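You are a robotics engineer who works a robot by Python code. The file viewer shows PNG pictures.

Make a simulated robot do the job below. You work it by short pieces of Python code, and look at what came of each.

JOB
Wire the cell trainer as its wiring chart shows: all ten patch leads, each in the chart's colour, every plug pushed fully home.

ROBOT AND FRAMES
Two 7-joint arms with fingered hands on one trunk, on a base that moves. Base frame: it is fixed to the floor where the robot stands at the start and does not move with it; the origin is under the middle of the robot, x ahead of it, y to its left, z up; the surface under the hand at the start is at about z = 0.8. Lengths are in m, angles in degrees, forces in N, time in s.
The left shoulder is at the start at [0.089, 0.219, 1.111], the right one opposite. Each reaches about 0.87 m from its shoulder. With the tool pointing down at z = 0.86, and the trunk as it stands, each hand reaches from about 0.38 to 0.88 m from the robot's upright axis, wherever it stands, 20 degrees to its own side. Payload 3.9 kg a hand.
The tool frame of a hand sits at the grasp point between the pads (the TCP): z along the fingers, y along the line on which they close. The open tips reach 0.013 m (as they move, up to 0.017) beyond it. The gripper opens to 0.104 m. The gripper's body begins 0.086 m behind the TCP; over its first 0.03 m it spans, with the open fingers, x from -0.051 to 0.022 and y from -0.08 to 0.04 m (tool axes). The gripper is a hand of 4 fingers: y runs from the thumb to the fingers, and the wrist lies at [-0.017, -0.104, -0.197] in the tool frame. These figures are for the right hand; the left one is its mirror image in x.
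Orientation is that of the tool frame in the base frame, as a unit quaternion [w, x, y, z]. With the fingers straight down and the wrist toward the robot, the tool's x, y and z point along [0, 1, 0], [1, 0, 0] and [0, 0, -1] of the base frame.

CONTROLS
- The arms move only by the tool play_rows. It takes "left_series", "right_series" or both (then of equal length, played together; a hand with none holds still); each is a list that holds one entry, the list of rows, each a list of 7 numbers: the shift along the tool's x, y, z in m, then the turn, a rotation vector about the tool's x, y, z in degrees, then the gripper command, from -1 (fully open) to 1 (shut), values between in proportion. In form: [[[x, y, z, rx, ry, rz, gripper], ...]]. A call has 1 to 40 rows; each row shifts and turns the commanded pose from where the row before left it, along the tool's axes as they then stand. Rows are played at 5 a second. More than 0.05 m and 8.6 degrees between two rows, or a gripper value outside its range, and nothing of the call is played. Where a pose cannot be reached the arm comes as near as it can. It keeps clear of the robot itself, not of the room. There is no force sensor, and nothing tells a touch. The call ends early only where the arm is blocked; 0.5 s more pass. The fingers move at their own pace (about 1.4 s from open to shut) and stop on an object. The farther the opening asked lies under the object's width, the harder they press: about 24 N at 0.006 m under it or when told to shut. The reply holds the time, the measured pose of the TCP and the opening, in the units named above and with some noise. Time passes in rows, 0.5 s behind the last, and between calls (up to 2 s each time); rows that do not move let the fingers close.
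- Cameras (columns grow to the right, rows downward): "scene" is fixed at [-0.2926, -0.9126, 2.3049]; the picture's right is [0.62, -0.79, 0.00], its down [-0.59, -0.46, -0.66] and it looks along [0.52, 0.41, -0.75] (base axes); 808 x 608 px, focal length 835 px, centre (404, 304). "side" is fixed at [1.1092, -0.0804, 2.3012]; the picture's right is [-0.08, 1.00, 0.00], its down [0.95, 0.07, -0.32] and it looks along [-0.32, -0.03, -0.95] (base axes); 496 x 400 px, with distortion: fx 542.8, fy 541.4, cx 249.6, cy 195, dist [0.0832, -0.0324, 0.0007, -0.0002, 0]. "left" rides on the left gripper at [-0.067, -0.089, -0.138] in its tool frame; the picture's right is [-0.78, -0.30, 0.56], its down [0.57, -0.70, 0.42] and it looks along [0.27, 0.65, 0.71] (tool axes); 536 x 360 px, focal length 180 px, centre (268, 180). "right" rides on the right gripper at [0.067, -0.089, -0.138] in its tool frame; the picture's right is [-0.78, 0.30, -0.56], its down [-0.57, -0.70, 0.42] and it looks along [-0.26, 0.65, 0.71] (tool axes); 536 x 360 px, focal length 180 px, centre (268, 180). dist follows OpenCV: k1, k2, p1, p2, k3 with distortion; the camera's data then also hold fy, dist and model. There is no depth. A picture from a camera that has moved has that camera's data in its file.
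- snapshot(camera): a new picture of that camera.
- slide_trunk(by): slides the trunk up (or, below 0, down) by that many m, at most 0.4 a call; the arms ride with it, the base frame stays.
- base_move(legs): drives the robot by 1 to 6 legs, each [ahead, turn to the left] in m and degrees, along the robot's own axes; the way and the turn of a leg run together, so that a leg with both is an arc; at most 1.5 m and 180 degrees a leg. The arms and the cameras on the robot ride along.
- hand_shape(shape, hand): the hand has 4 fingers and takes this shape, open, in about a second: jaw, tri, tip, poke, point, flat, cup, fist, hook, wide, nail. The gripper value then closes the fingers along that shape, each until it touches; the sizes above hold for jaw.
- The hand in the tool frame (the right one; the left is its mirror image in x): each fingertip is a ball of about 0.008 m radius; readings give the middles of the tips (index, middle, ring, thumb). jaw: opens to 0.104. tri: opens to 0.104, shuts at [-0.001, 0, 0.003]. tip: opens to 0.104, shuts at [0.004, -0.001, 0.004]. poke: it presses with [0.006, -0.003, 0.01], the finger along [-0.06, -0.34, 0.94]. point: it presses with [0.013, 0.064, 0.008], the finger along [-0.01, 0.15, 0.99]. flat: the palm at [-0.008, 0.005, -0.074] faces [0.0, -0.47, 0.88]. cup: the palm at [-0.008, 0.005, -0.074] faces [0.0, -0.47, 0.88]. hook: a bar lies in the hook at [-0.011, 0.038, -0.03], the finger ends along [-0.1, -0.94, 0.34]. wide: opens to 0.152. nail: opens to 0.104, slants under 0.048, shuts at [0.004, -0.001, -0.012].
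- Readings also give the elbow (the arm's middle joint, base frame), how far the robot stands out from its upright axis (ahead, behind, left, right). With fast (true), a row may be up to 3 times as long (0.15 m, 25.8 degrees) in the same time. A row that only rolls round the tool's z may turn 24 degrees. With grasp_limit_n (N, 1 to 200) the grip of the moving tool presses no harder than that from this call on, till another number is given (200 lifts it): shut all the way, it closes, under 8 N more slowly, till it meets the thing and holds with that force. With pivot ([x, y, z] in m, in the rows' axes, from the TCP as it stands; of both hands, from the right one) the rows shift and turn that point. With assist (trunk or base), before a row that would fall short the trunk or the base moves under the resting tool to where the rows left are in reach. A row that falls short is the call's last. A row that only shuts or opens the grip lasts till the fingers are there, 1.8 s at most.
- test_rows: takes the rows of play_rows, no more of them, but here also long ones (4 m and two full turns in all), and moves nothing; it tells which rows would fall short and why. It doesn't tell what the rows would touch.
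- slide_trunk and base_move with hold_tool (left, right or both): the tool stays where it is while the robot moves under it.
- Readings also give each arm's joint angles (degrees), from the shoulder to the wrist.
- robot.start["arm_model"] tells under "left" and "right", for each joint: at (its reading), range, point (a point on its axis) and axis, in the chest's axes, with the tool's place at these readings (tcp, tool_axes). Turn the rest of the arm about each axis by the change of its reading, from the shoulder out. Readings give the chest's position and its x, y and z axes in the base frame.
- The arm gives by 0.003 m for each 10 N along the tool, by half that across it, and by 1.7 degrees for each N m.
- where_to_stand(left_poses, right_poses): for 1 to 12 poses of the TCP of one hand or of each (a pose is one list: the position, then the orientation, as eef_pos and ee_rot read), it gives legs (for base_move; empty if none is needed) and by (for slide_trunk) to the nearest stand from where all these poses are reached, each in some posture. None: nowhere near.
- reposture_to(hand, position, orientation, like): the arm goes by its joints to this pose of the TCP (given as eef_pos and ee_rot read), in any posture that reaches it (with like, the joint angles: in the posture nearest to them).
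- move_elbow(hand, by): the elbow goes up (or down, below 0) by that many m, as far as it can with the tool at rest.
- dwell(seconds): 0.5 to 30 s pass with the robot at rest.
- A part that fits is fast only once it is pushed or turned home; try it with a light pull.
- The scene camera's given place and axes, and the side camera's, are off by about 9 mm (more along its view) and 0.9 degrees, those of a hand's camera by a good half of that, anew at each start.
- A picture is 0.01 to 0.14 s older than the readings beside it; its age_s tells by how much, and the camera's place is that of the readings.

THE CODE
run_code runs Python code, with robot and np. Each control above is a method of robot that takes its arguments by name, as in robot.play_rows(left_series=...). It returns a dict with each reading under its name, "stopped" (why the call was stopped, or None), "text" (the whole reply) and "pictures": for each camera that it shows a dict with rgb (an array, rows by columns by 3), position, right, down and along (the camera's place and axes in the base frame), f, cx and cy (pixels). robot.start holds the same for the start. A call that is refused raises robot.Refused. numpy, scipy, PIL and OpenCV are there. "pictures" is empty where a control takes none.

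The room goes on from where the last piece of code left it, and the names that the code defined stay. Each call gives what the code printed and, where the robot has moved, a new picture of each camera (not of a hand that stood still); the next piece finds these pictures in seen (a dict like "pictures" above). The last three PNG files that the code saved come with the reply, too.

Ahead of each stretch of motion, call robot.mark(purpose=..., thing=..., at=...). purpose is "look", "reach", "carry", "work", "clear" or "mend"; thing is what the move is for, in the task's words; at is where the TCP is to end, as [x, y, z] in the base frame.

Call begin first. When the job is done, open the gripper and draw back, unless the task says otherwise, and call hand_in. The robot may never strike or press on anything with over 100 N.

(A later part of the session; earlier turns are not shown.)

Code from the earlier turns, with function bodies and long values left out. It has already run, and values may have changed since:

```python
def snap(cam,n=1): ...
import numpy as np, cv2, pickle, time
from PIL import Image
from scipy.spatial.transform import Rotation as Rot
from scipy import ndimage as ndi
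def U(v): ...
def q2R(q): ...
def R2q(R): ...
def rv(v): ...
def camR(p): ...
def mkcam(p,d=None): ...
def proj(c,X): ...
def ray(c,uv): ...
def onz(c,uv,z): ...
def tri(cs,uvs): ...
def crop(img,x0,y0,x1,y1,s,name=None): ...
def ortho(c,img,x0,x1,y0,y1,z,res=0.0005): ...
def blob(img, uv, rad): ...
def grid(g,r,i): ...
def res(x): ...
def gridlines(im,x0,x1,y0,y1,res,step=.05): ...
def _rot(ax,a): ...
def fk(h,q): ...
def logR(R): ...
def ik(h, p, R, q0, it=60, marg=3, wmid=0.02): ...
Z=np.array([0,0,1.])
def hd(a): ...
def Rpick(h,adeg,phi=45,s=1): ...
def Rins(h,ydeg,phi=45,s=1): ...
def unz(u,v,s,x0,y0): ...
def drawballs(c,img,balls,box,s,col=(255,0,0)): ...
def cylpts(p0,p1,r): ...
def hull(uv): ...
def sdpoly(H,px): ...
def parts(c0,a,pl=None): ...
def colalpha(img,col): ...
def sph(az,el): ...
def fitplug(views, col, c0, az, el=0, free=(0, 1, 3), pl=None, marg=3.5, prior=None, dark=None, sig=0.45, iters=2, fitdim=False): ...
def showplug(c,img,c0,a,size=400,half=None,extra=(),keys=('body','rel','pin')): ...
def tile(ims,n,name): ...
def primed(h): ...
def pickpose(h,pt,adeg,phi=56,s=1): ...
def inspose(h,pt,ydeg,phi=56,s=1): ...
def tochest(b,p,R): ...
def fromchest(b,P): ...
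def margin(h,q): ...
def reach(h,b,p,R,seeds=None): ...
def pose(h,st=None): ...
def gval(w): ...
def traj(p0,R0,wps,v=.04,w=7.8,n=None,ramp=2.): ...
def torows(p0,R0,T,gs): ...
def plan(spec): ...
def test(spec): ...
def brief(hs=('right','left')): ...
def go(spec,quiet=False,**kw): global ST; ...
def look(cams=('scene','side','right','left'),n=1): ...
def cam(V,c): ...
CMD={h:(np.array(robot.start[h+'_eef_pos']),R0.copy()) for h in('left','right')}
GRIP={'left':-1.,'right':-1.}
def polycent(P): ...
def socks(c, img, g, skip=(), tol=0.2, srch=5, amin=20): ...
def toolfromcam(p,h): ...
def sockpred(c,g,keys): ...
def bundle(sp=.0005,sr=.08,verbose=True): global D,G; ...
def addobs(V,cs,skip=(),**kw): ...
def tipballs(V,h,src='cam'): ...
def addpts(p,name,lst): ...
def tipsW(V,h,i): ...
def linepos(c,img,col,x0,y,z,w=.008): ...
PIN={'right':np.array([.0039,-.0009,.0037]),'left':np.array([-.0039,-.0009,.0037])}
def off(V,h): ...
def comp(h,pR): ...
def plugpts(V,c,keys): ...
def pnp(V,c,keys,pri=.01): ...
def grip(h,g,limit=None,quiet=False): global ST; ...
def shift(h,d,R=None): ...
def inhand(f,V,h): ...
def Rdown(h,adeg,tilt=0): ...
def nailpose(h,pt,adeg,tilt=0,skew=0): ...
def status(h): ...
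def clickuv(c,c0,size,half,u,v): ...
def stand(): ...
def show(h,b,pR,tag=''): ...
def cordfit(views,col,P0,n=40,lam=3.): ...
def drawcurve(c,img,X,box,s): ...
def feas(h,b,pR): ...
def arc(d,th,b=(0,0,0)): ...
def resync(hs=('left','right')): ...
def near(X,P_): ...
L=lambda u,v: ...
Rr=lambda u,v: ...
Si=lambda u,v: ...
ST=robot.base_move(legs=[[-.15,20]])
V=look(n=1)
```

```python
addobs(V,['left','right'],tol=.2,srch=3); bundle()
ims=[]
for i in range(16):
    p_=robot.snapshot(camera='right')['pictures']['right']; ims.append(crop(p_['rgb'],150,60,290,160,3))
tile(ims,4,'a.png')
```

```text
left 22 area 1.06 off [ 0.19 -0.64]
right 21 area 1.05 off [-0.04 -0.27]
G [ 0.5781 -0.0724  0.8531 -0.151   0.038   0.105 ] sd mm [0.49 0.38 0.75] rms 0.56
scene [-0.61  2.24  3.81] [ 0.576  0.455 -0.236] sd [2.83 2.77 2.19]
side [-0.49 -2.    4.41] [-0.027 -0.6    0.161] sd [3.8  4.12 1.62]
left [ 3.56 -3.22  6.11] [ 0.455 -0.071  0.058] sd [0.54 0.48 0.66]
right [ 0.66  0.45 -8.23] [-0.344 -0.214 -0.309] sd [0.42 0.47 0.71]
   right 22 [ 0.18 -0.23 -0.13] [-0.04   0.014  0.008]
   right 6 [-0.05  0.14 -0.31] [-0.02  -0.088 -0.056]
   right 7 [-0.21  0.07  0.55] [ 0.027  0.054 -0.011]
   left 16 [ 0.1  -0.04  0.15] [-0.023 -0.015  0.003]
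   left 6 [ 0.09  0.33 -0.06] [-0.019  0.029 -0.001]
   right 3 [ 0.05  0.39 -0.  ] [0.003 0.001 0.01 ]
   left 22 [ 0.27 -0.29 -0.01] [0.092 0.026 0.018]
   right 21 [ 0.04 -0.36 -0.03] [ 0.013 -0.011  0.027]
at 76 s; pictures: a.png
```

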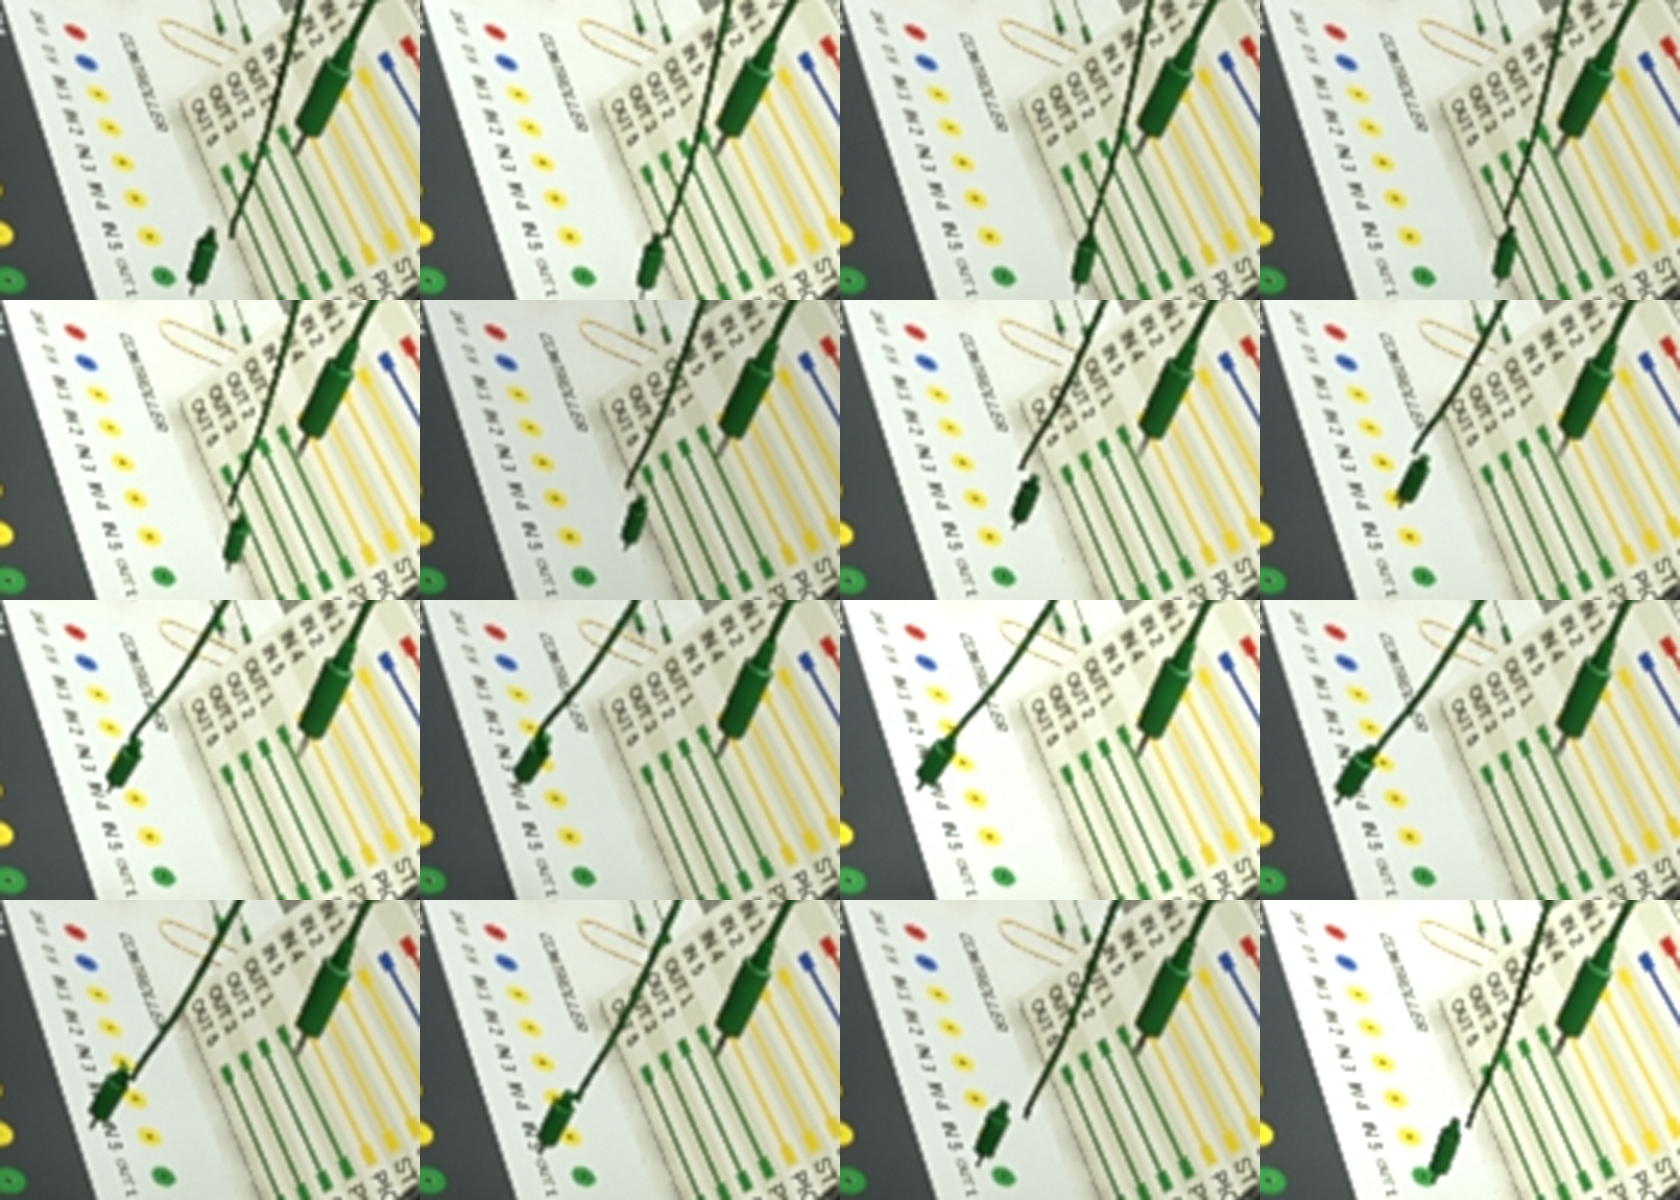

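```python
def darkgreen(img,uv,rad):
    x,y=int(uv[0]),int(uv[1]); lo=np.maximum([x-rad,y-rad],0); w=img[lo[1]:y+rad,lo[0]:x+rad].astype(float)
    m=(w[...,1]>1.35*w[...,0])&(w[...,1]>1.3*w[...,2])&(w[...,1]<105)
    d=ndi.distance_transform_edt(m); d=ndi.gaussian_filter(d,1.5); k=d>.8*d.max(); cy,cx=ndi.center_of_mass(d*k); return np.array([cx,cy])+lo
cr,cl=cam(V,'right'),cam(V,'left')
tr=[];tl=[]
for i in range(14):
    tr.append(darkgreen(robot.snapshot(camera='right')['pictures']['right']['rgb'],(200,135),32))
for i in range(14):
    tl.append(darkgreen(robot.snapshot(camera='left')['pictures']['left']['rgb'],(335,285),22))
print(np.array(tr).round(0).tolist()); print(np.array(tl).round(0).tolist())
mr=(np.max(tr,0)+np.min(tr,0))/2
p,R=pose('left'); print(p+R@PIN['left'])
for z in(.95,.96,.97): print(onz(cr,mr,z),proj(cl,onz(cr,mr,z)))
X,e=tri([cr,cl],[np.array([257,92.]),np.array([345,250.])]); print('G1a',X,e)
```

```text
[[223.0, 138.0], [222.0, 137.0], [218.0, 132.0], [212.0, 128.0], [207.0, 128.0], [200.0, 123.0], [193.0, 121.0], [188.0, 123.0], [187.0, 126.0], [188.0, 127.0], [196.0, 133.0], [200.0, 135.0], [208.0, 138.0], [215.0, 140.0]]
[[356.0, 306.0], [354.0, 305.0], [354.0, 305.0], [356.0, 306.0], [356.0, 306.0], [327.0, 263.0], [324.0, 268.0], [323.0, 274.0], [322.0, 278.0], [324.0, 281.0], [327.0, 284.0], [333.0, 285.0], [337.0, 281.0], [337.0, 274.0]]
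[ 0.5838 -0.1633  1.2117]
[ 0.5838 -0.1503  0.95  ] [325.8131 266.1543]
[ 0.5767 -0.1577  0.96  ] [329.4255 268.444 ]
[ 0.5695 -0.1651  0.97  ] [333.3407 270.9257]
G1a [ 0.5706 -0.2093  1.0941] [array([-0.48, -0.25]), array([ 0.33, -0.52])]
at 79 s; pictures: none, as the robot has not moved
```

```python
lib7=r'''
HS=np.array([[.008,.016,.004,.007],[.009,.023,-.012,.009],[.011,.037,-.03,.010],[.012,.034,-.05,.010],[.012,.03,-.07,.012],
[0,-.018,.003,.008],[.002,-.032,-.014,.011],[.004,-.038,-.03,.012],[.005,-.041,-.047,.014],[.005,-.03,-.08,.018],
[-.012,.03,-.022,.011],[-.011,.016,-.023,.010],[-.011,.003,-.025,.010],[-.034,.027,-.031,.011],[-.033,.014,-.033,.010],[-.032,.002,-.035,.010],[-.034,.028,-.055,.011]]+
[[x,y,z,.016] for x in(-.034,-.012,.008) for y,z in((.02,-.078),(-.005,-.092),(-.03,-.108))]+
[[-.017,-.052,-.127,.035],[-.017,-.075,-.157,.042],[-.017,-.104,-.197,.06],[.07,-.095,-.145,.018],[.035,-.08,-.145,.008]])
def hsph(h,p,R):
    X=HS[:,:3]*([1,1,1] if h=='right' else [-1,1,1]); return p+X@R.T,HS[:,3]
def hhgap(pRr,pRl):
    a,ra=hsph('right',*pRr); b,rb=hsph('left',*pRl); d=np.linalg.norm(a[:,None]-b[None],axis=2)-ra[:,None]-rb[None]; i=np.unravel_index(d.argmin(),d.shape); return round(float(d.min()),3),(int(i[0]),int(i[1]))
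def ptgap(h,pR,X,rad=0):
    a,ra=hsph(h,*pR); d=np.linalg.norm(a[:,None]-np.atleast_2d(X)[None],axis=2)-ra[:,None]-rad; i=np.unravel_index(d.argmin(),d.shape); return round(float(d.min()),4),(int(i[0]),int(i[1]))
def align(a,b):
    a=U(a);b=U(b); v=np.cross(a,b); s=np.linalg.norm(v)
    return np.eye(3) if s<1e-9 else Rot.from_rotvec(v/s*np.arctan2(s,a@b)).as_matrix()
def airpose(h,f,ydeg,phi=18,back=.003,deep=0.):
    p,R=inspose(h,np.zeros(3),ydeg,phi,-1); Q=align(-Z,f['a']); R=Q@R
    n=R[:,2]-(R[:,2]@f['a'])*f['a']; n=U(n)
    return f['c']-f['a']*back+n*deep-R@PIN[h],R
def views(V,cs): return [(cam(V,c),V[c]['rgbf']) for c in cs]
def seeplug(V,f,cs,name='a.png',hs=(),size=480):
    ex=[(b[0],.007) for h in hs for b in tipballs(V,h)]
    tile([showplug(cam(V,c),V[c]['rgb'],f['c'],f['a'],size,extra=ex) for c in cs],len(cs),name)
'''
open('lib7.py','w').write(lib7); exec(lib7)
V=look(n=1)
f=fitplug(views(V,('right','left')),'g',X,0,-85,free=(0,1,2,3,4),marg=2.5); print(f)
seeplug(V,f,('right','left','scene','side'))
for psi in(10,25,40):
  for phi in (18,24):
    pR=airpose('right',f,psi,phi); print(psi,phi,hhgap(pR,CMD['left'])); show('right',stand(),pR)
```

```text
{'c': array([ 0.5727, -0.2097,  1.0958]), 'az': np.float64(-34.8154332141355), 'el': np.float64(-83.06217075881113), 'a': array([ 0.0992, -0.069 , -0.9927]), 'rms': np.float64(0.21326193318035735), 'col': 'g', 'rb': np.float64(0.0059), 'Lb': np.float64(0.0272)}
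10 18 (0.025, (28, 29))
 right ([33.0, 48.0, -21.0, 129.0, 45.0, -88.0, 57.0], 'el', [0.22, -0.44, 1.08])
10 24 (0.035, (28, 29))
 right ([31.0, 47.0, -17.0, 128.0, 49.0, -85.0, 56.0], 'el', [0.21, -0.44, 1.08])
25 18 (0.025, (28, 29))
 right ([35.0, 50.0, -18.0, 124.0, 58.0, -83.0, 41.0], 'el', [0.22, -0.45, 1.1])
25 24 (0.038, (28, 29))
 right ([34.0, 50.0, -16.0, 122.0, 63.0, -83.0, 40.0], 'el', [0.22, -0.45, 1.09])
40 18 (0.031, (28, 29))
 right ([38.0, 52.0, -18.0, 119.0, 71.0, -82.0, 24.0], 'el', [0.23, -0.45, 1.11])
40 24 (0.043, (23, 0))
 right ([39.0, 51.0, -17.0, 115.0, 76.0, -83.0, 24.0], 'el', [0.23, -0.45, 1.11])
at 81 s; pictures: a.png
```

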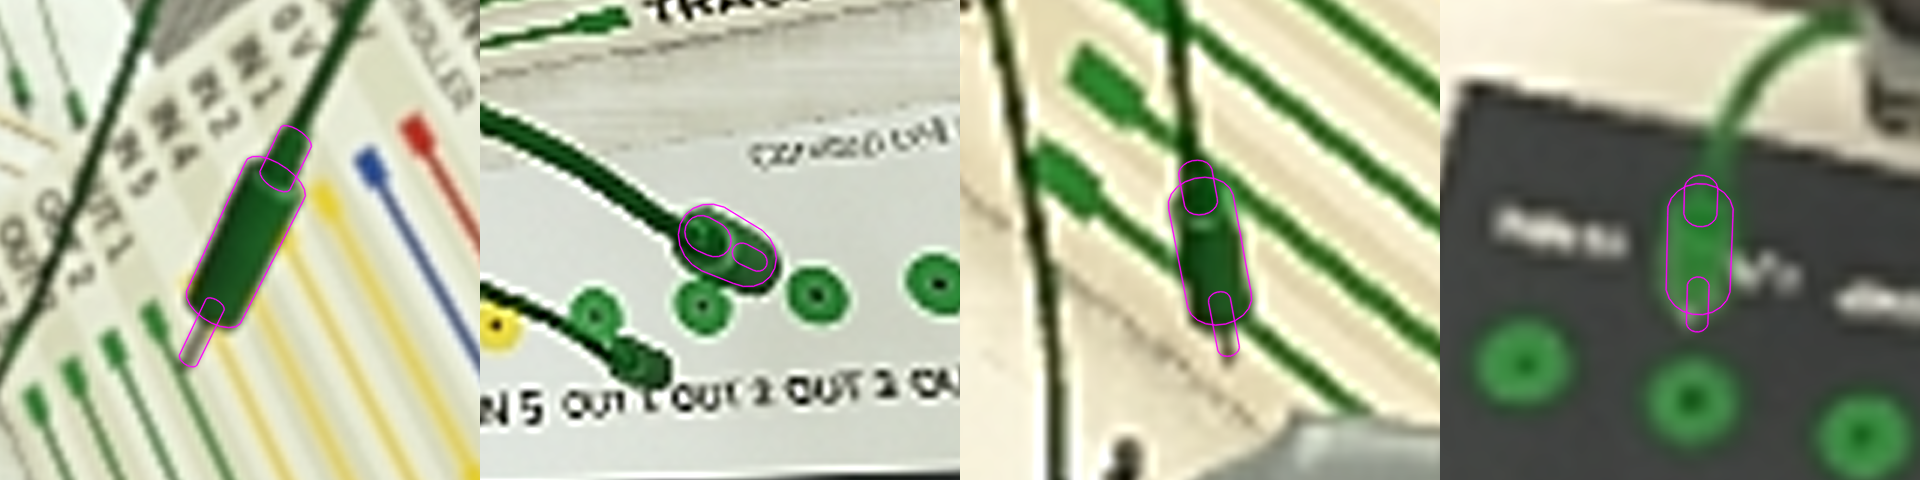

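```python
OFF={h:off(V,h) for h in CMD}; print(OFF['right'][0]*1e3)
pR=airpose('right',f,35,20,back=.003)
robot.mark(purpose='reach',thing='green patch lead, first plug',at=[float(x) for x in pR[0]])
side_=-hd(35+90)
sp={'right':dict(wps=[comp('right',(pR[0]+side_*.05,pR[1])),comp('right',(pR[0]+side_*.018,pR[1]))+(.02,)],v=.035)}
test(sp); r=go(sp)
V=look(n=1); OFF['right']=off(V,'right'); print(OFF['right'][0]*1e3)
f2=fitplug(views(V,('right','left','side')),'g',f['c'],f['az'],f['el'],free=(0,1,2,3,4),marg=2.5); print(f2)
seeplug(V,f2,('right','left','scene','side'),hs=['right'])
```

```text
[ 0.562  -0.2212  0.1455]
6 rows: every row is in reach
right fingertips at the last pose, as now bent (base frame): [[0.604, -0.212, 1.099], [0.588, -0.251, 1.142], [0.591, -0.271, 1.145], [0.559, -0.237, 1.097]]
6 rows
right pos [ 0.5839 -0.2289  1.1009] err mm [-0.6 -0.8 -0.4] deg [-0.26 -0.07 -0.06] w 0.0344 q [37.5, 51.6, -16.9, 117.0, 69.4, -81.9, 27.2] el [ 0.22 -0.46  1.11]
   tips [[0.0096, 0.0244, 0.0043], [-0.0106, -0.003, -0.0462], [-0.0299, -0.007, -0.0537], [0.0004, -0.026, 0.0032]]
clock 83.2 chest [0.0376, 0.002, 1.2271] base [0.0385, 0.0021, -8.2]
[-0.4839  0.544  -1.0451]
{'c': array([ 0.5711, -0.2088,  1.0972]), 'az': np.float64(-48.96678705195429), 'el': np.float64(-83.32020014612903), 'a': array([ 0.0764, -0.0877, -0.9932]), 'rms': np.float64(0.28058700077836), 'col': 'g', 'rb': np.float64(0.0059), 'Lb': np.float64(0.0272)}
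at 83 s; pictures: scene, right, side, a.png
```

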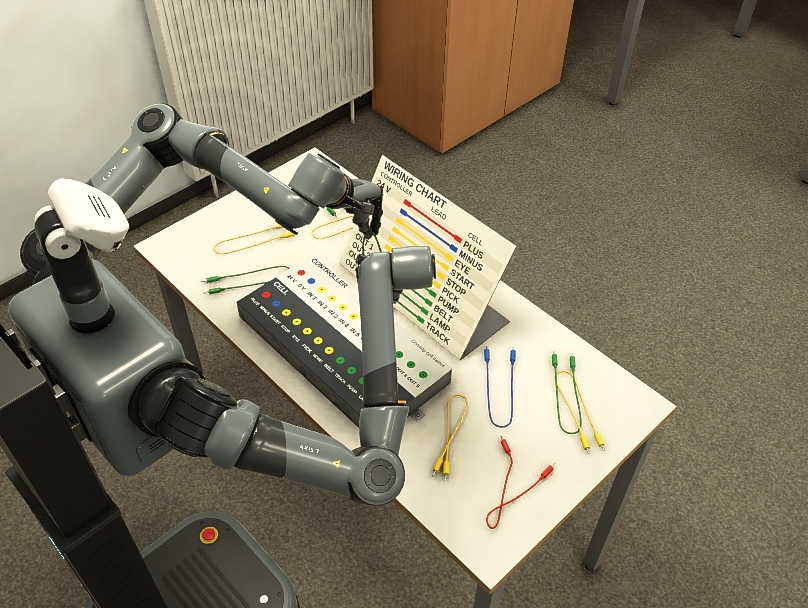

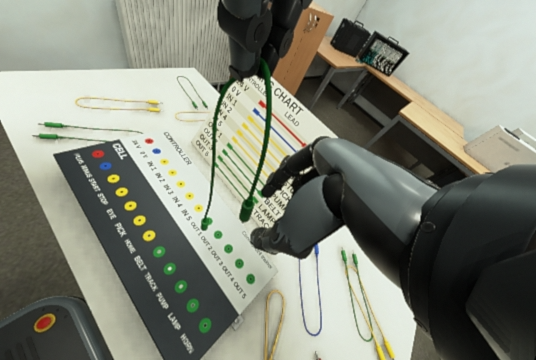

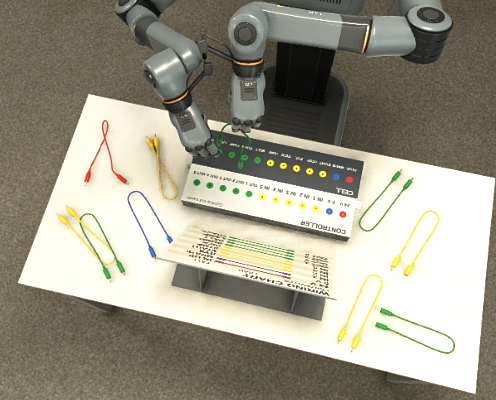

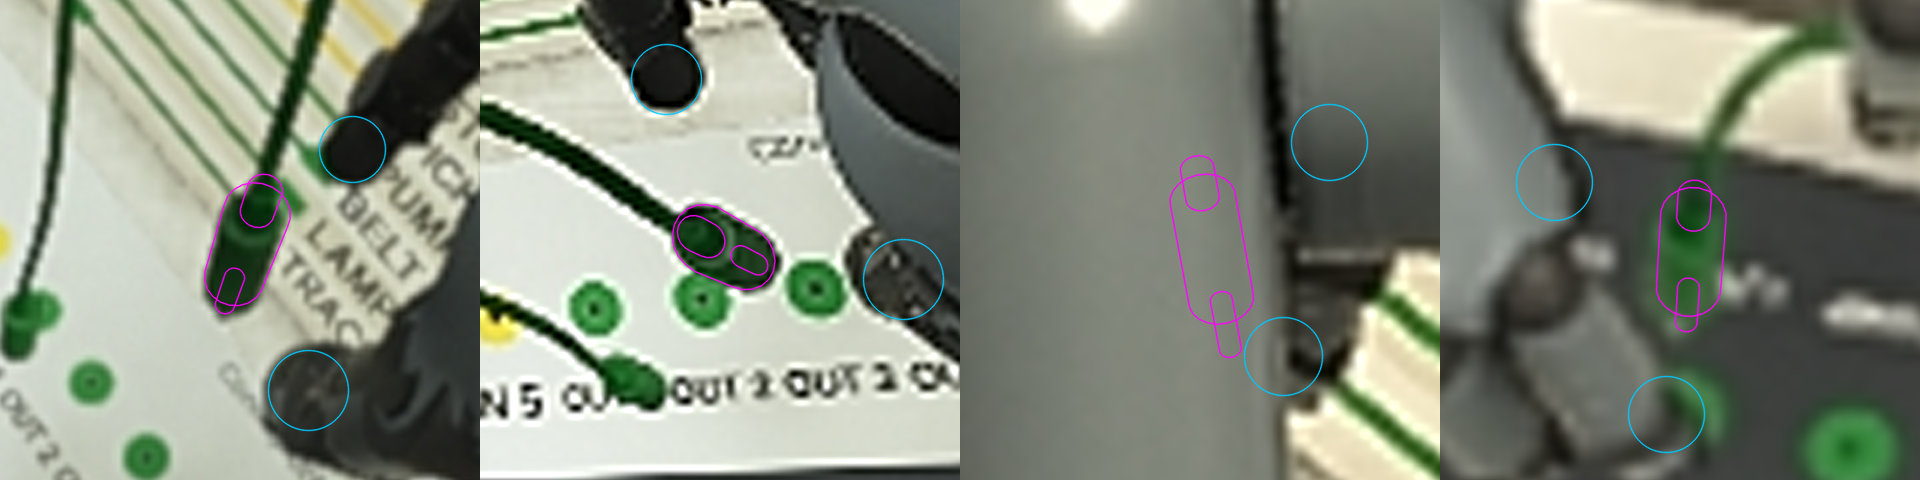

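```python
r=go({'right':dict(wps=[comp('right',pR)],v=.01)})
V=look(('right','left')); tb=tipballs(V,'right'); mid=(tb[0][0]+tb[1][0])/2; p,R=toolfromcam(V['right'],'right')
d=mid-f['c']; print('mid rel axis (tool mm)',(R.T@(d-(d@f['a'])*f['a'])*1e3).round(1),'along',d@f['a'])
seeplug(V,f,('right','left'),hs=['right'],size=600)
```

```text
3 rows
right pos [ 0.5753 -0.2145  1.1011] err mm [ 0.1 -0.4 -1.4] deg [-0.12  0.18  0.16] w 0.0344 q [37.3, 51.2, -17.2, 119.1, 69.3, -82.4, 29.1] el [ 0.22 -0.45  1.11]
   tips [[0.0096, 0.0244, 0.0043], [-0.0106, -0.003, -0.0462], [-0.0299, -0.007, -0.0537], [0.0004, -0.026, 0.0032]]
clock 84.1 chest [0.0376, 0.0022, 1.2271] base [0.0385, 0.0021, -8.2]
mid rel axis (tool mm) [-0.3  0.4 -0.1] along -0.004333876664153444
at 84 s; pictures: scene, right, side, a.png
```

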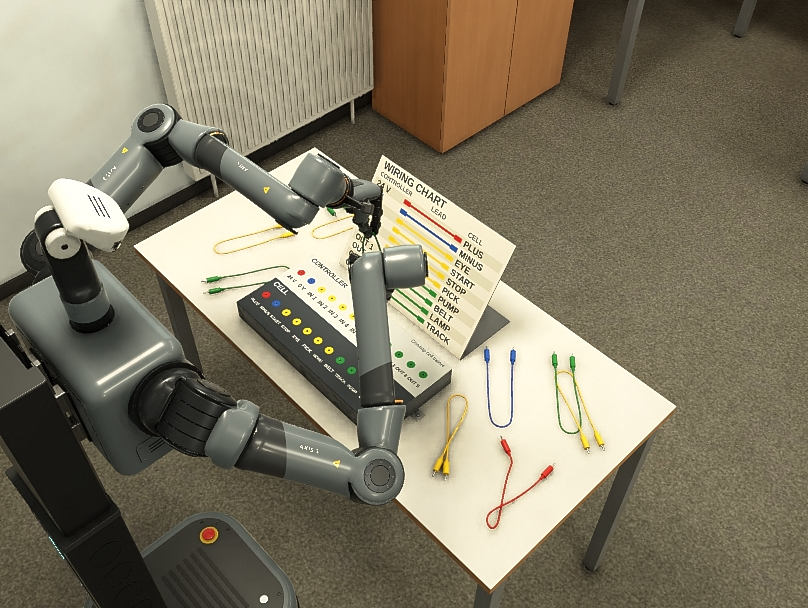

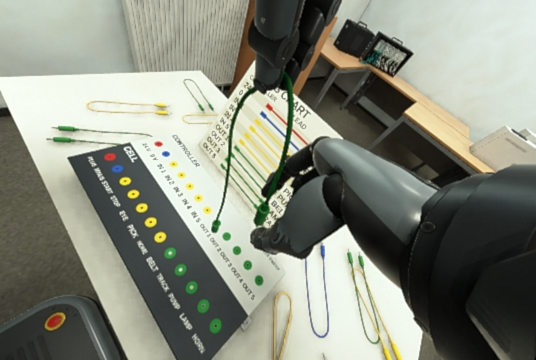

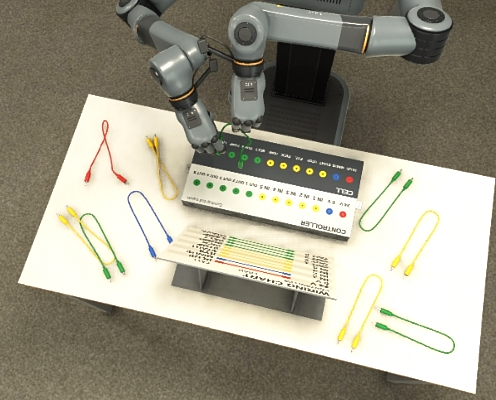

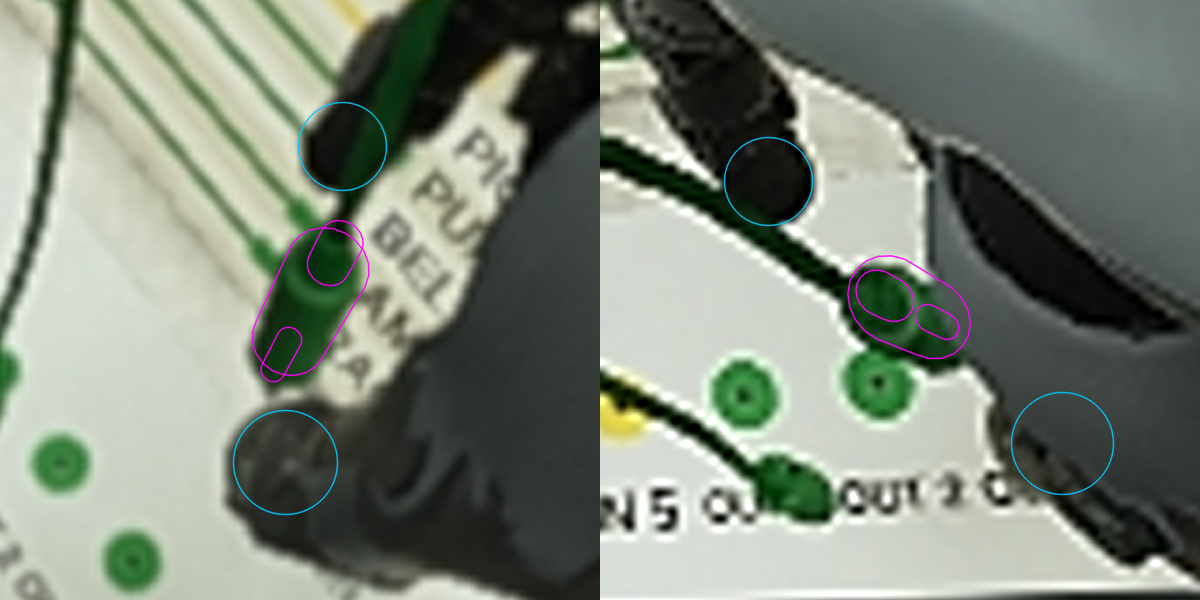

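```python
grip('right',1,20)
V=look(('right','left','side'))
seeplug(V,f,('right','left','side'),hs=['right'],size=600)
```

```text
right pos [ 0.5755 -0.2148  1.1012] err mm [ 0.3 -0.7 -1.3] deg [-0.09  0.03  0.14] w 0.0044 q [37.3, 51.2, -17.2, 119.1, 69.3, -82.4, 29.0] el [ 0.23 -0.45  1.11]
   tips [[0.0076, 0.0057, 0.0045], [-0.0106, -0.0031, -0.0523], [-0.0299, -0.0063, -0.0605], [-0.0047, -0.0117, 0.0024]]
clock 86.0 chest [0.0376, 0.002, 1.2271] base [0.0385, 0.0021, -8.2]
at 86 s; pictures: scene, right, side, a.png
```

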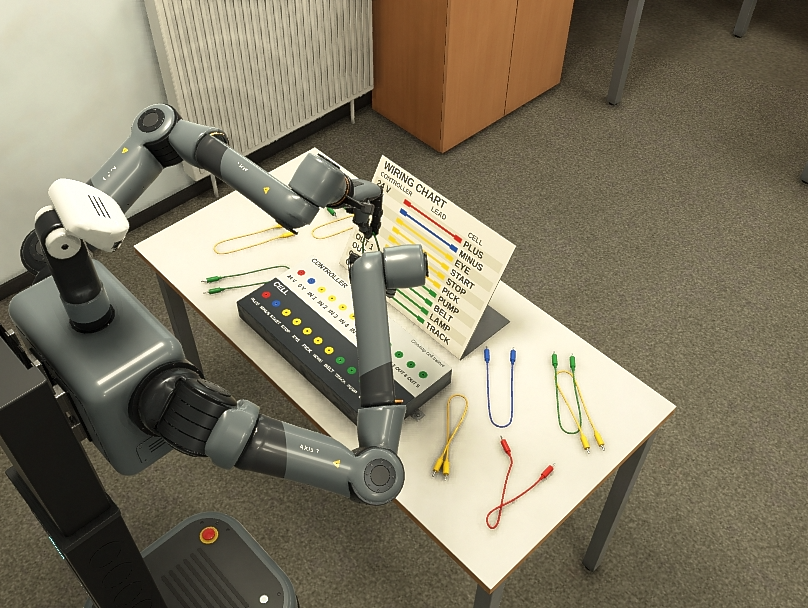

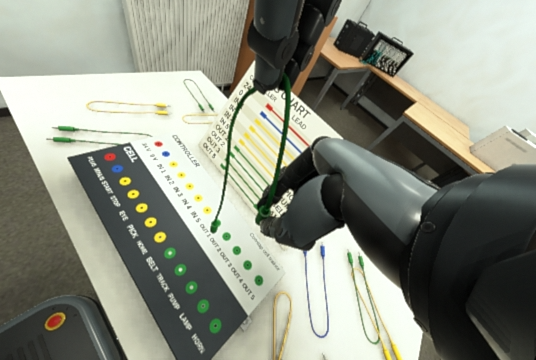

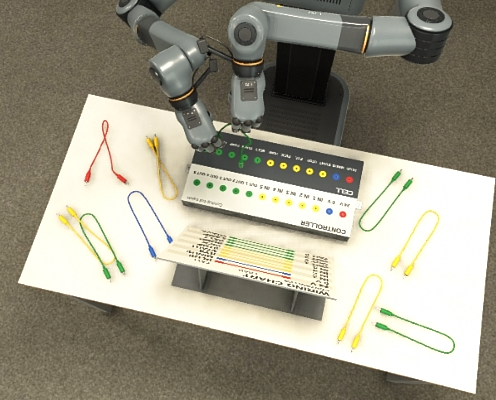

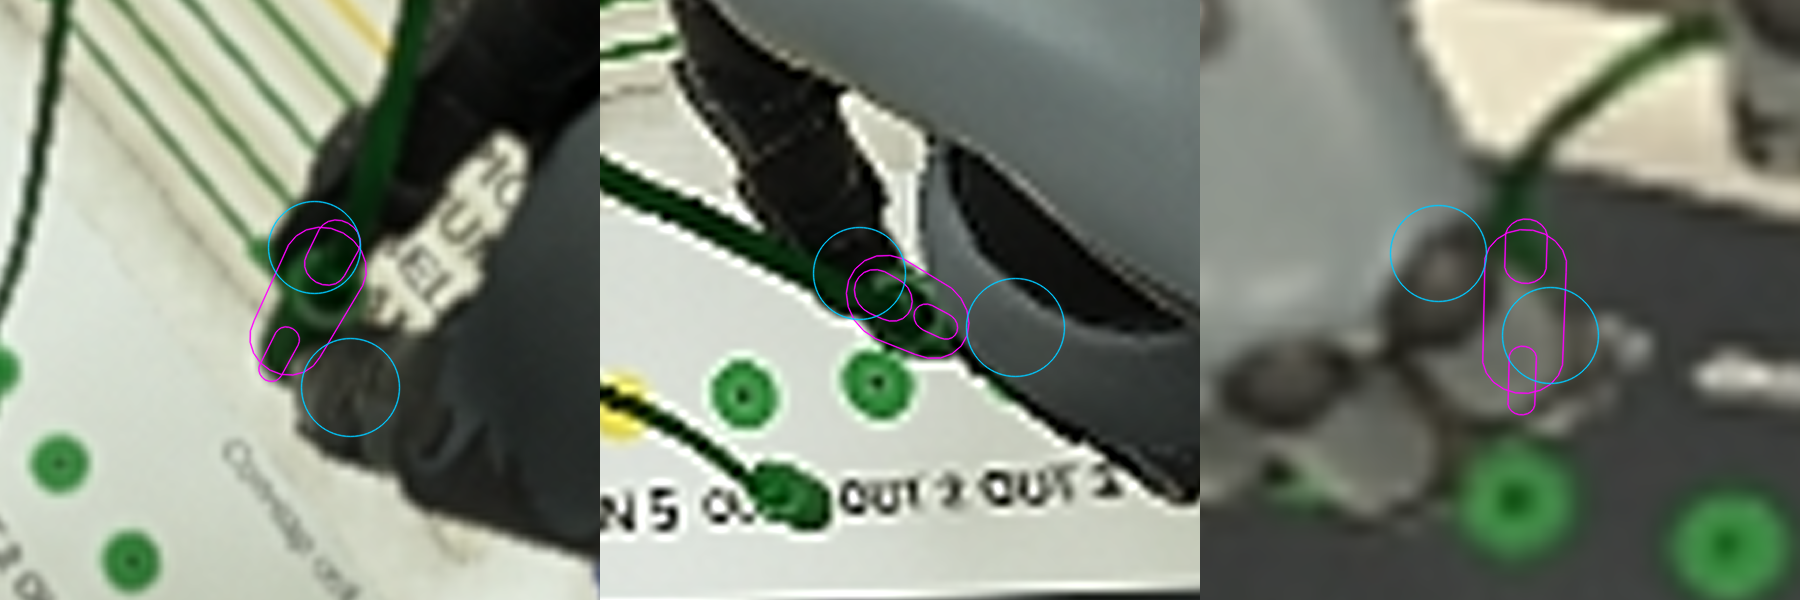

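```python
pR=(np.array([.585,-.265,1.215]),CMD['right'][1]); pL=(np.array([.575,-.135,1.14]),rv([0,0,-15])@CMD['left'][1])
sp={'right':dict(wps=[pR],v=.025),'left':dict(wps=[pL],v=.025)}
pl=plan(sp); print([hhgap(a,b) for a,b in zip(pl['right'][0],pl['left'][0])]); test(sp)
```

```text
[(0.03, (28, 29)), (0.026, (29, 29)), (0.001, (29, 29)), (0.033, (29, 29)), (0.069, (29, 29)), (0.082, (29, 29))]
6 rows: every row is in reach
left fingertips at the last pose, as now bent (base frame): [[0.579, -0.143, 1.136], [0.572, -0.118, 1.196], [0.572, -0.098, 1.201], [0.567, -0.135, 1.137]]
right fingertips at the last pose, as now bent (base frame): [[0.588, -0.256, 1.212], [0.589, -0.289, 1.262], [0.592, -0.31, 1.265], [0.575, -0.274, 1.211]]
at 86 s; pictures: scene, side
```

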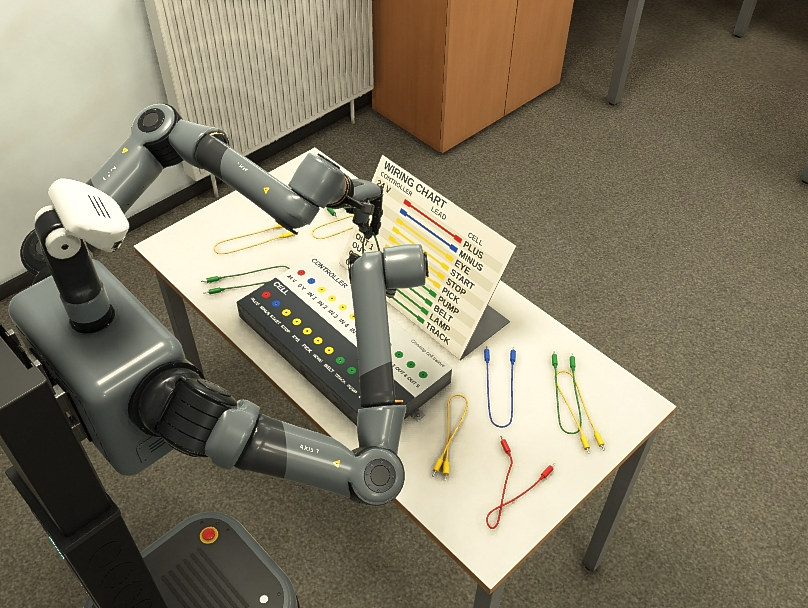

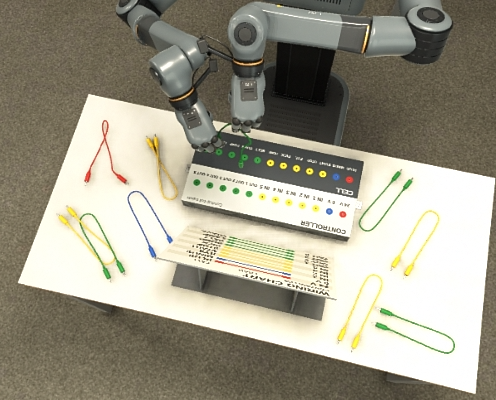

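```python
RL=CMD['left'][1]; RR_=CMD['right'][1]
sp={'right':dict(wps=[(np.array([.575,-.245,1.125]),rv([0,0,10])@RR_),(np.array([.578,-.245,1.19]),rv([0,0,15])@RR_)],v=.02),
    'left':dict(wps=[(np.array([.58,-.155,1.20]),rv([0,0,-28])@RL),(np.array([.575,-.145,1.15]),rv([0,0,-42])@RL)],v=.02)}
pl=plan(sp); print([hhgap(a,b) for a,b in zip(pl['right'][0],pl['left'][0])]); print([round(np.linalg.norm(a[0]+[0,.008,.018]-b[0]),3) for a,b in zip(pl['right'][0],pl['left'][0])])
robot.mark(purpose='carry',thing='green patch lead, to hang its second plug',at=[.578,-.245,1.19])
r=go(sp)
V=look(n=1)
```

```text
[(0.039, (28, 29)), (0.048, (4, 0)), (0.052, (4, 0)), (0.047, (3, 0)), (0.04, (3, 2)), (0.03, (2, 2)), (0.034, (2, 3)), (0.037, (2, 4))]
[np.float64(0.106), np.float64(0.108), np.float64(0.105), np.float64(0.095), np.float64(0.087), np.float64(0.088), np.float64(0.102), np.float64(0.109)]
8 rows
right pos [ 0.5771 -0.2453  1.1901] err mm [-0.9 -0.3  0.1] deg [-0.23 -0.14  0.09] w 0.0054 q [50.1, 52.5, -11.2, 106.0, 87.7, -92.7, 11.8] el [ 0.26 -0.45  1.16]
   tips [[0.0067, 0.0075, 0.0044], [-0.011, -0.0015, -0.0573], [-0.0293, -0.0039, -0.065], [0.0032, -0.0146, 0.0033]]
left pos [ 0.5732 -0.1453  1.151 ] err mm [-1.8 -0.3  1. ] deg [ 0.06  0.01 -0.02] w 0.0 q [92.0, 49.5, -71.3, 114.1, 69.1, -68.9, 69.3] el [0.43 0.28 1.3 ]
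   tips [[-0.0071, 0.0053, 0.0045], [0.0113, -0.0021, -0.0569], [0.0303, -0.0041, -0.0641], [0.0001, -0.0077, 0.0028]]
clock 88.2 chest [0.0364, 0.0023, 1.2264] base [0.0385, 0.0021, -8.2]
at 89 s; pictures: scene, right, left, side
```

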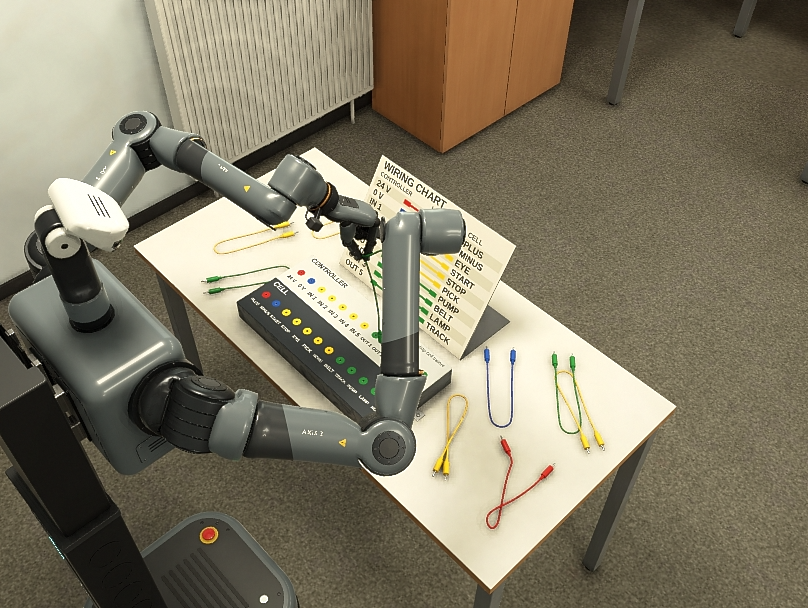

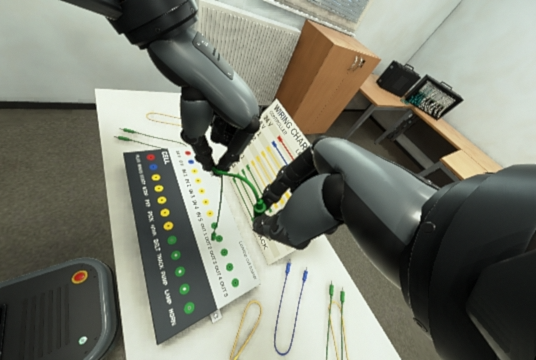

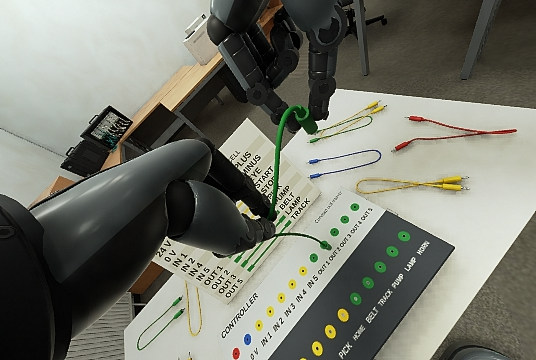

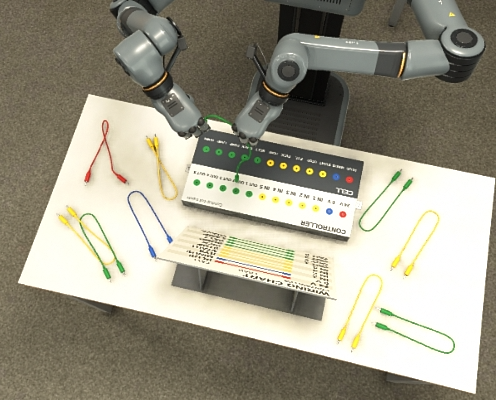

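```python
p,R=toolfromcam(V['right'],'right'); P_=p+R@PIN['right']
ex=[(b[0],.007) for b in tipballs(V,'right')]
ims=[showplug(cam(V,c),V[c]['rgb'],P_,None,750,half=40,extra=ex) for c in('left','right')]
tile([(np.clip((im/255.)**.65,0,1)*255).astype(np.uint8) for im in ims],2,'a.png')
```

```text
at 89 s; pictures: a.png
```

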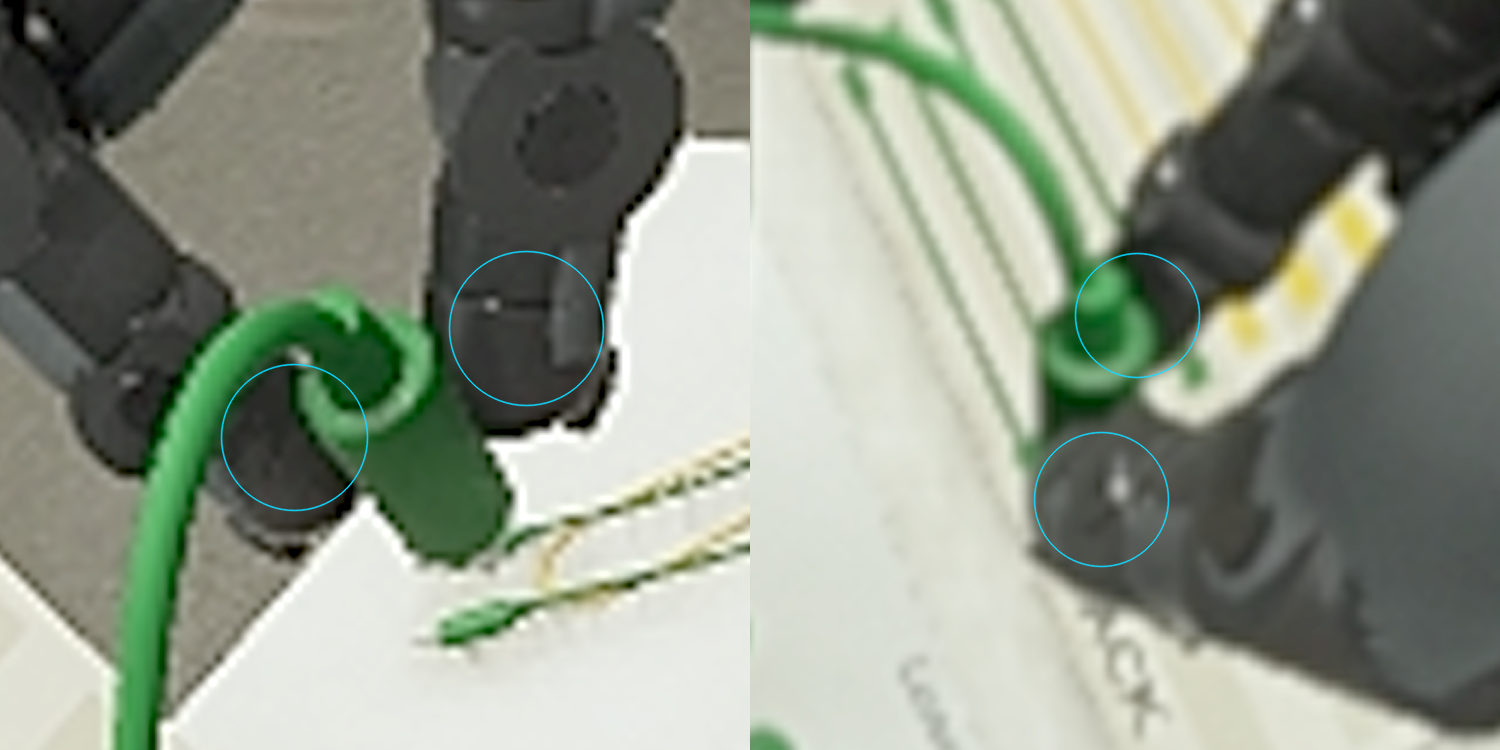

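```python
cl,cr=cam(V,'left'),cam(V,'right')
Xr,e=tri([cl,cr],[clickuv(cl,P_,750,40,368,377),clickuv(cr,P_,750,40,350,342)]); print(e, R.T@(Xr-p))
a0=U(R@np.array([-.55,.1,.83]))
f=fitplug(views(V,('left',)),'g',Xr+a0*.0136,np.degrees(np.arctan2(a0[1],a0[0])),np.degrees(np.arcsin(a0[2])),free=(0,1,2,3,4),marg=3,prior=lambda y:(y[:3]-sph(y[3],y[4])*.0136-Xr)/.0005); print(f); inhand(f,V,'right')
seeplug(V,f,('left','right'),hs=['right'],size=700)
```

```text
[array([-0.1 , -0.03]), array([-0.08,  0.1 ])] [ 0.0116 -0.0017 -0.0008]
{'c': array([ 0.5731, -0.2398,  1.1818]), 'az': np.float64(-62.38464473298782), 'el': np.float64(-73.10560012622825), 'a': array([ 0.1347, -0.2575, -0.9568]), 'rms': np.float64(0.29398723489029693), 'col': 'g', 'rb': np.float64(0.0059), 'Lb': np.float64(0.0272)}
in tool: c [ 4.4931 -1.8651  9.6196] a [-0.518  -0.0534  0.8537] phi 31.4
  tip along -6.1 dist 9.1
  tip along -4.0 dist 13.7
  mid off [-2.2 -2.  -1.4]
at 89 s; pictures: a.png
```

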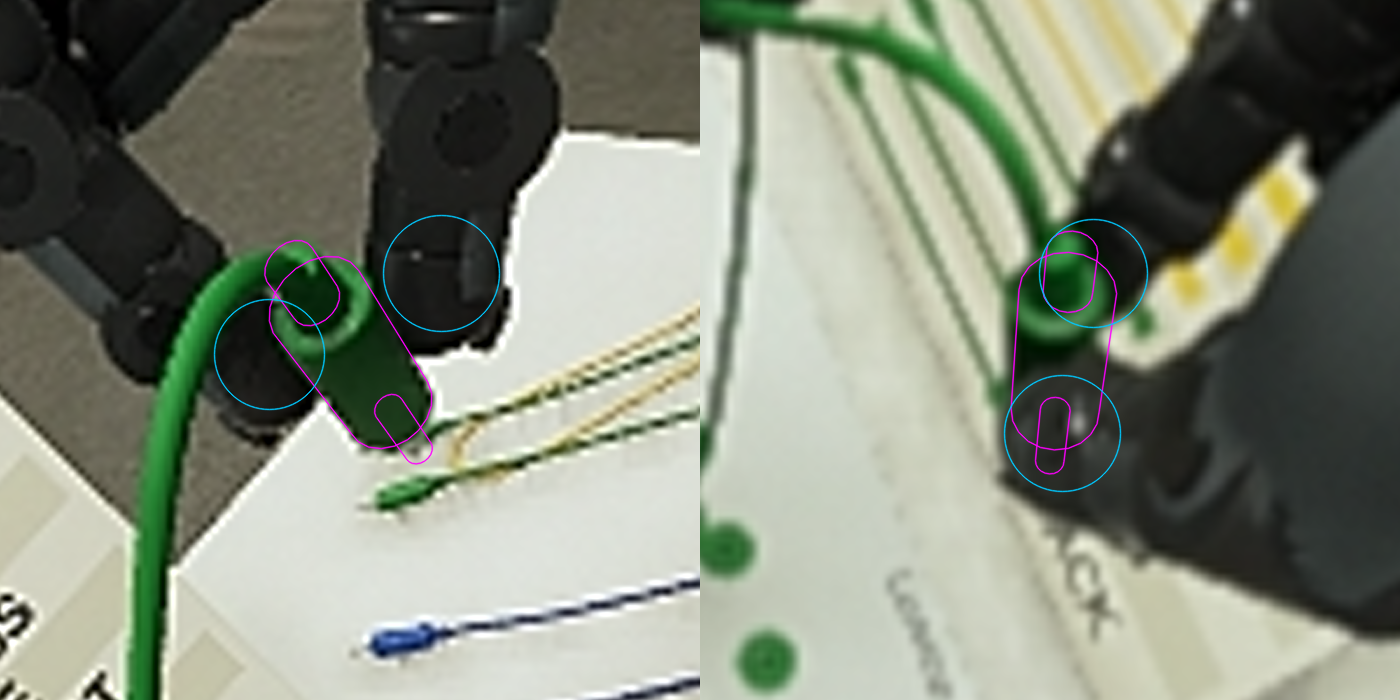

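```python
robot.mark(purpose='reach',thing='green patch lead, second plug',at=[.57,-.16,.89])
ST=robot.hand_shape(shape='tri',hand='left'); GRIP['left']=-1.; brief()
V=look(n=1)
```

```text
right pos [ 0.5772 -0.2453  1.1901] err mm [-0.8 -0.3  0.1] deg [-0.13 -0.19  0.07] w 0.0062 q [50.1, 52.5, -11.2, 106.0, 87.7, -92.7, 11.8] el [ 0.26 -0.45  1.16]
   tips [[0.0067, 0.0075, 0.0044], [-0.011, -0.0015, -0.0573], [-0.0293, -0.0039, -0.065], [0.0009, -0.0142, 0.0028]]
left pos [ 0.5735 -0.1448  1.1506] err mm [-1.5  0.2  0.6] deg [ 0.21 -0.03 -0.02] w 0.0922 q [91.9, 49.5, -71.3, 114.1, 69.1, -68.9, 69.3] el [0.43 0.28 1.3 ]
   tips [[-0.012, 0.0567, 0.0031], [0.0109, 0.0525, 0.0057], [0.0301, -0.0071, -0.0552], [-0.0002, -0.0547, 0.0029]]
clock 89.5 chest [0.0365, 0.0025, 1.2264] base [0.0385, 0.0021, -8.2]
at 90 s; pictures: scene, left, side
```

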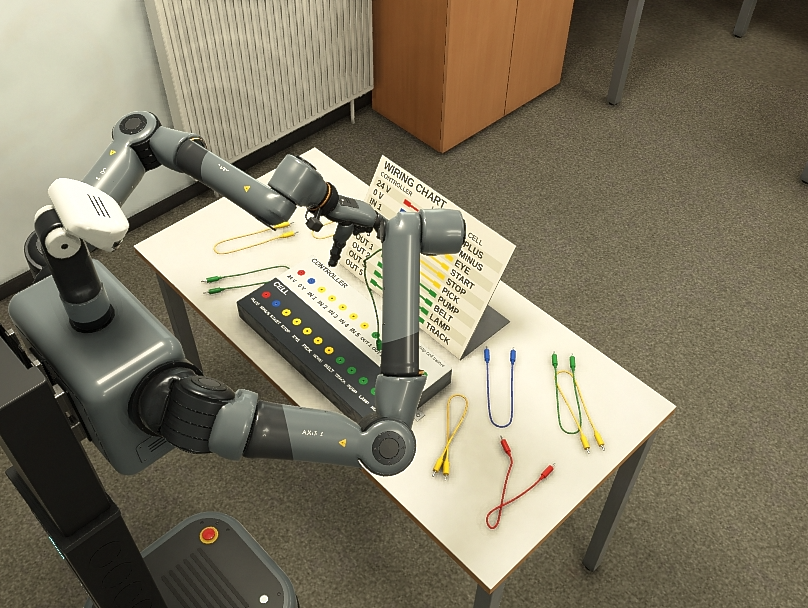

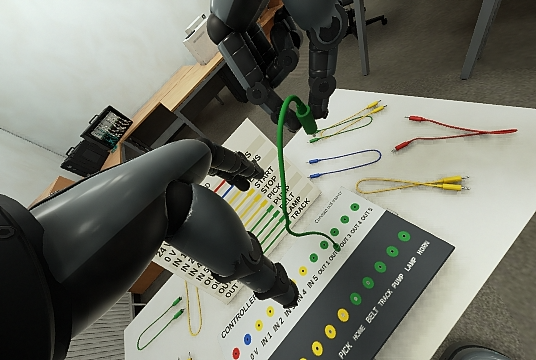

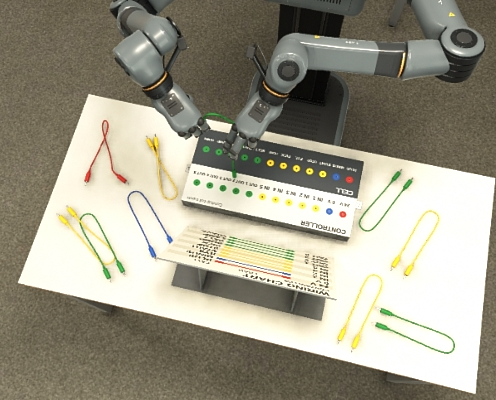

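```python
V=look(n=2)
tile([showplug(cam(V,c),V[c]['rgb'],np.array([.58,-.17,.89]),None,600,half=hh) for c,hh in(('right',40),('left',40),('side',25))],3,'a.png')
i1=crop(V['right']['rgb'],170,130,300,260,6); i2=crop(V['scene']['rgb'],320,230,450,360,6)
Image.fromarray(np.hstack([i1,i2])).save('b.png')
```

```text
at 92 s; pictures: a.png, b.png
```

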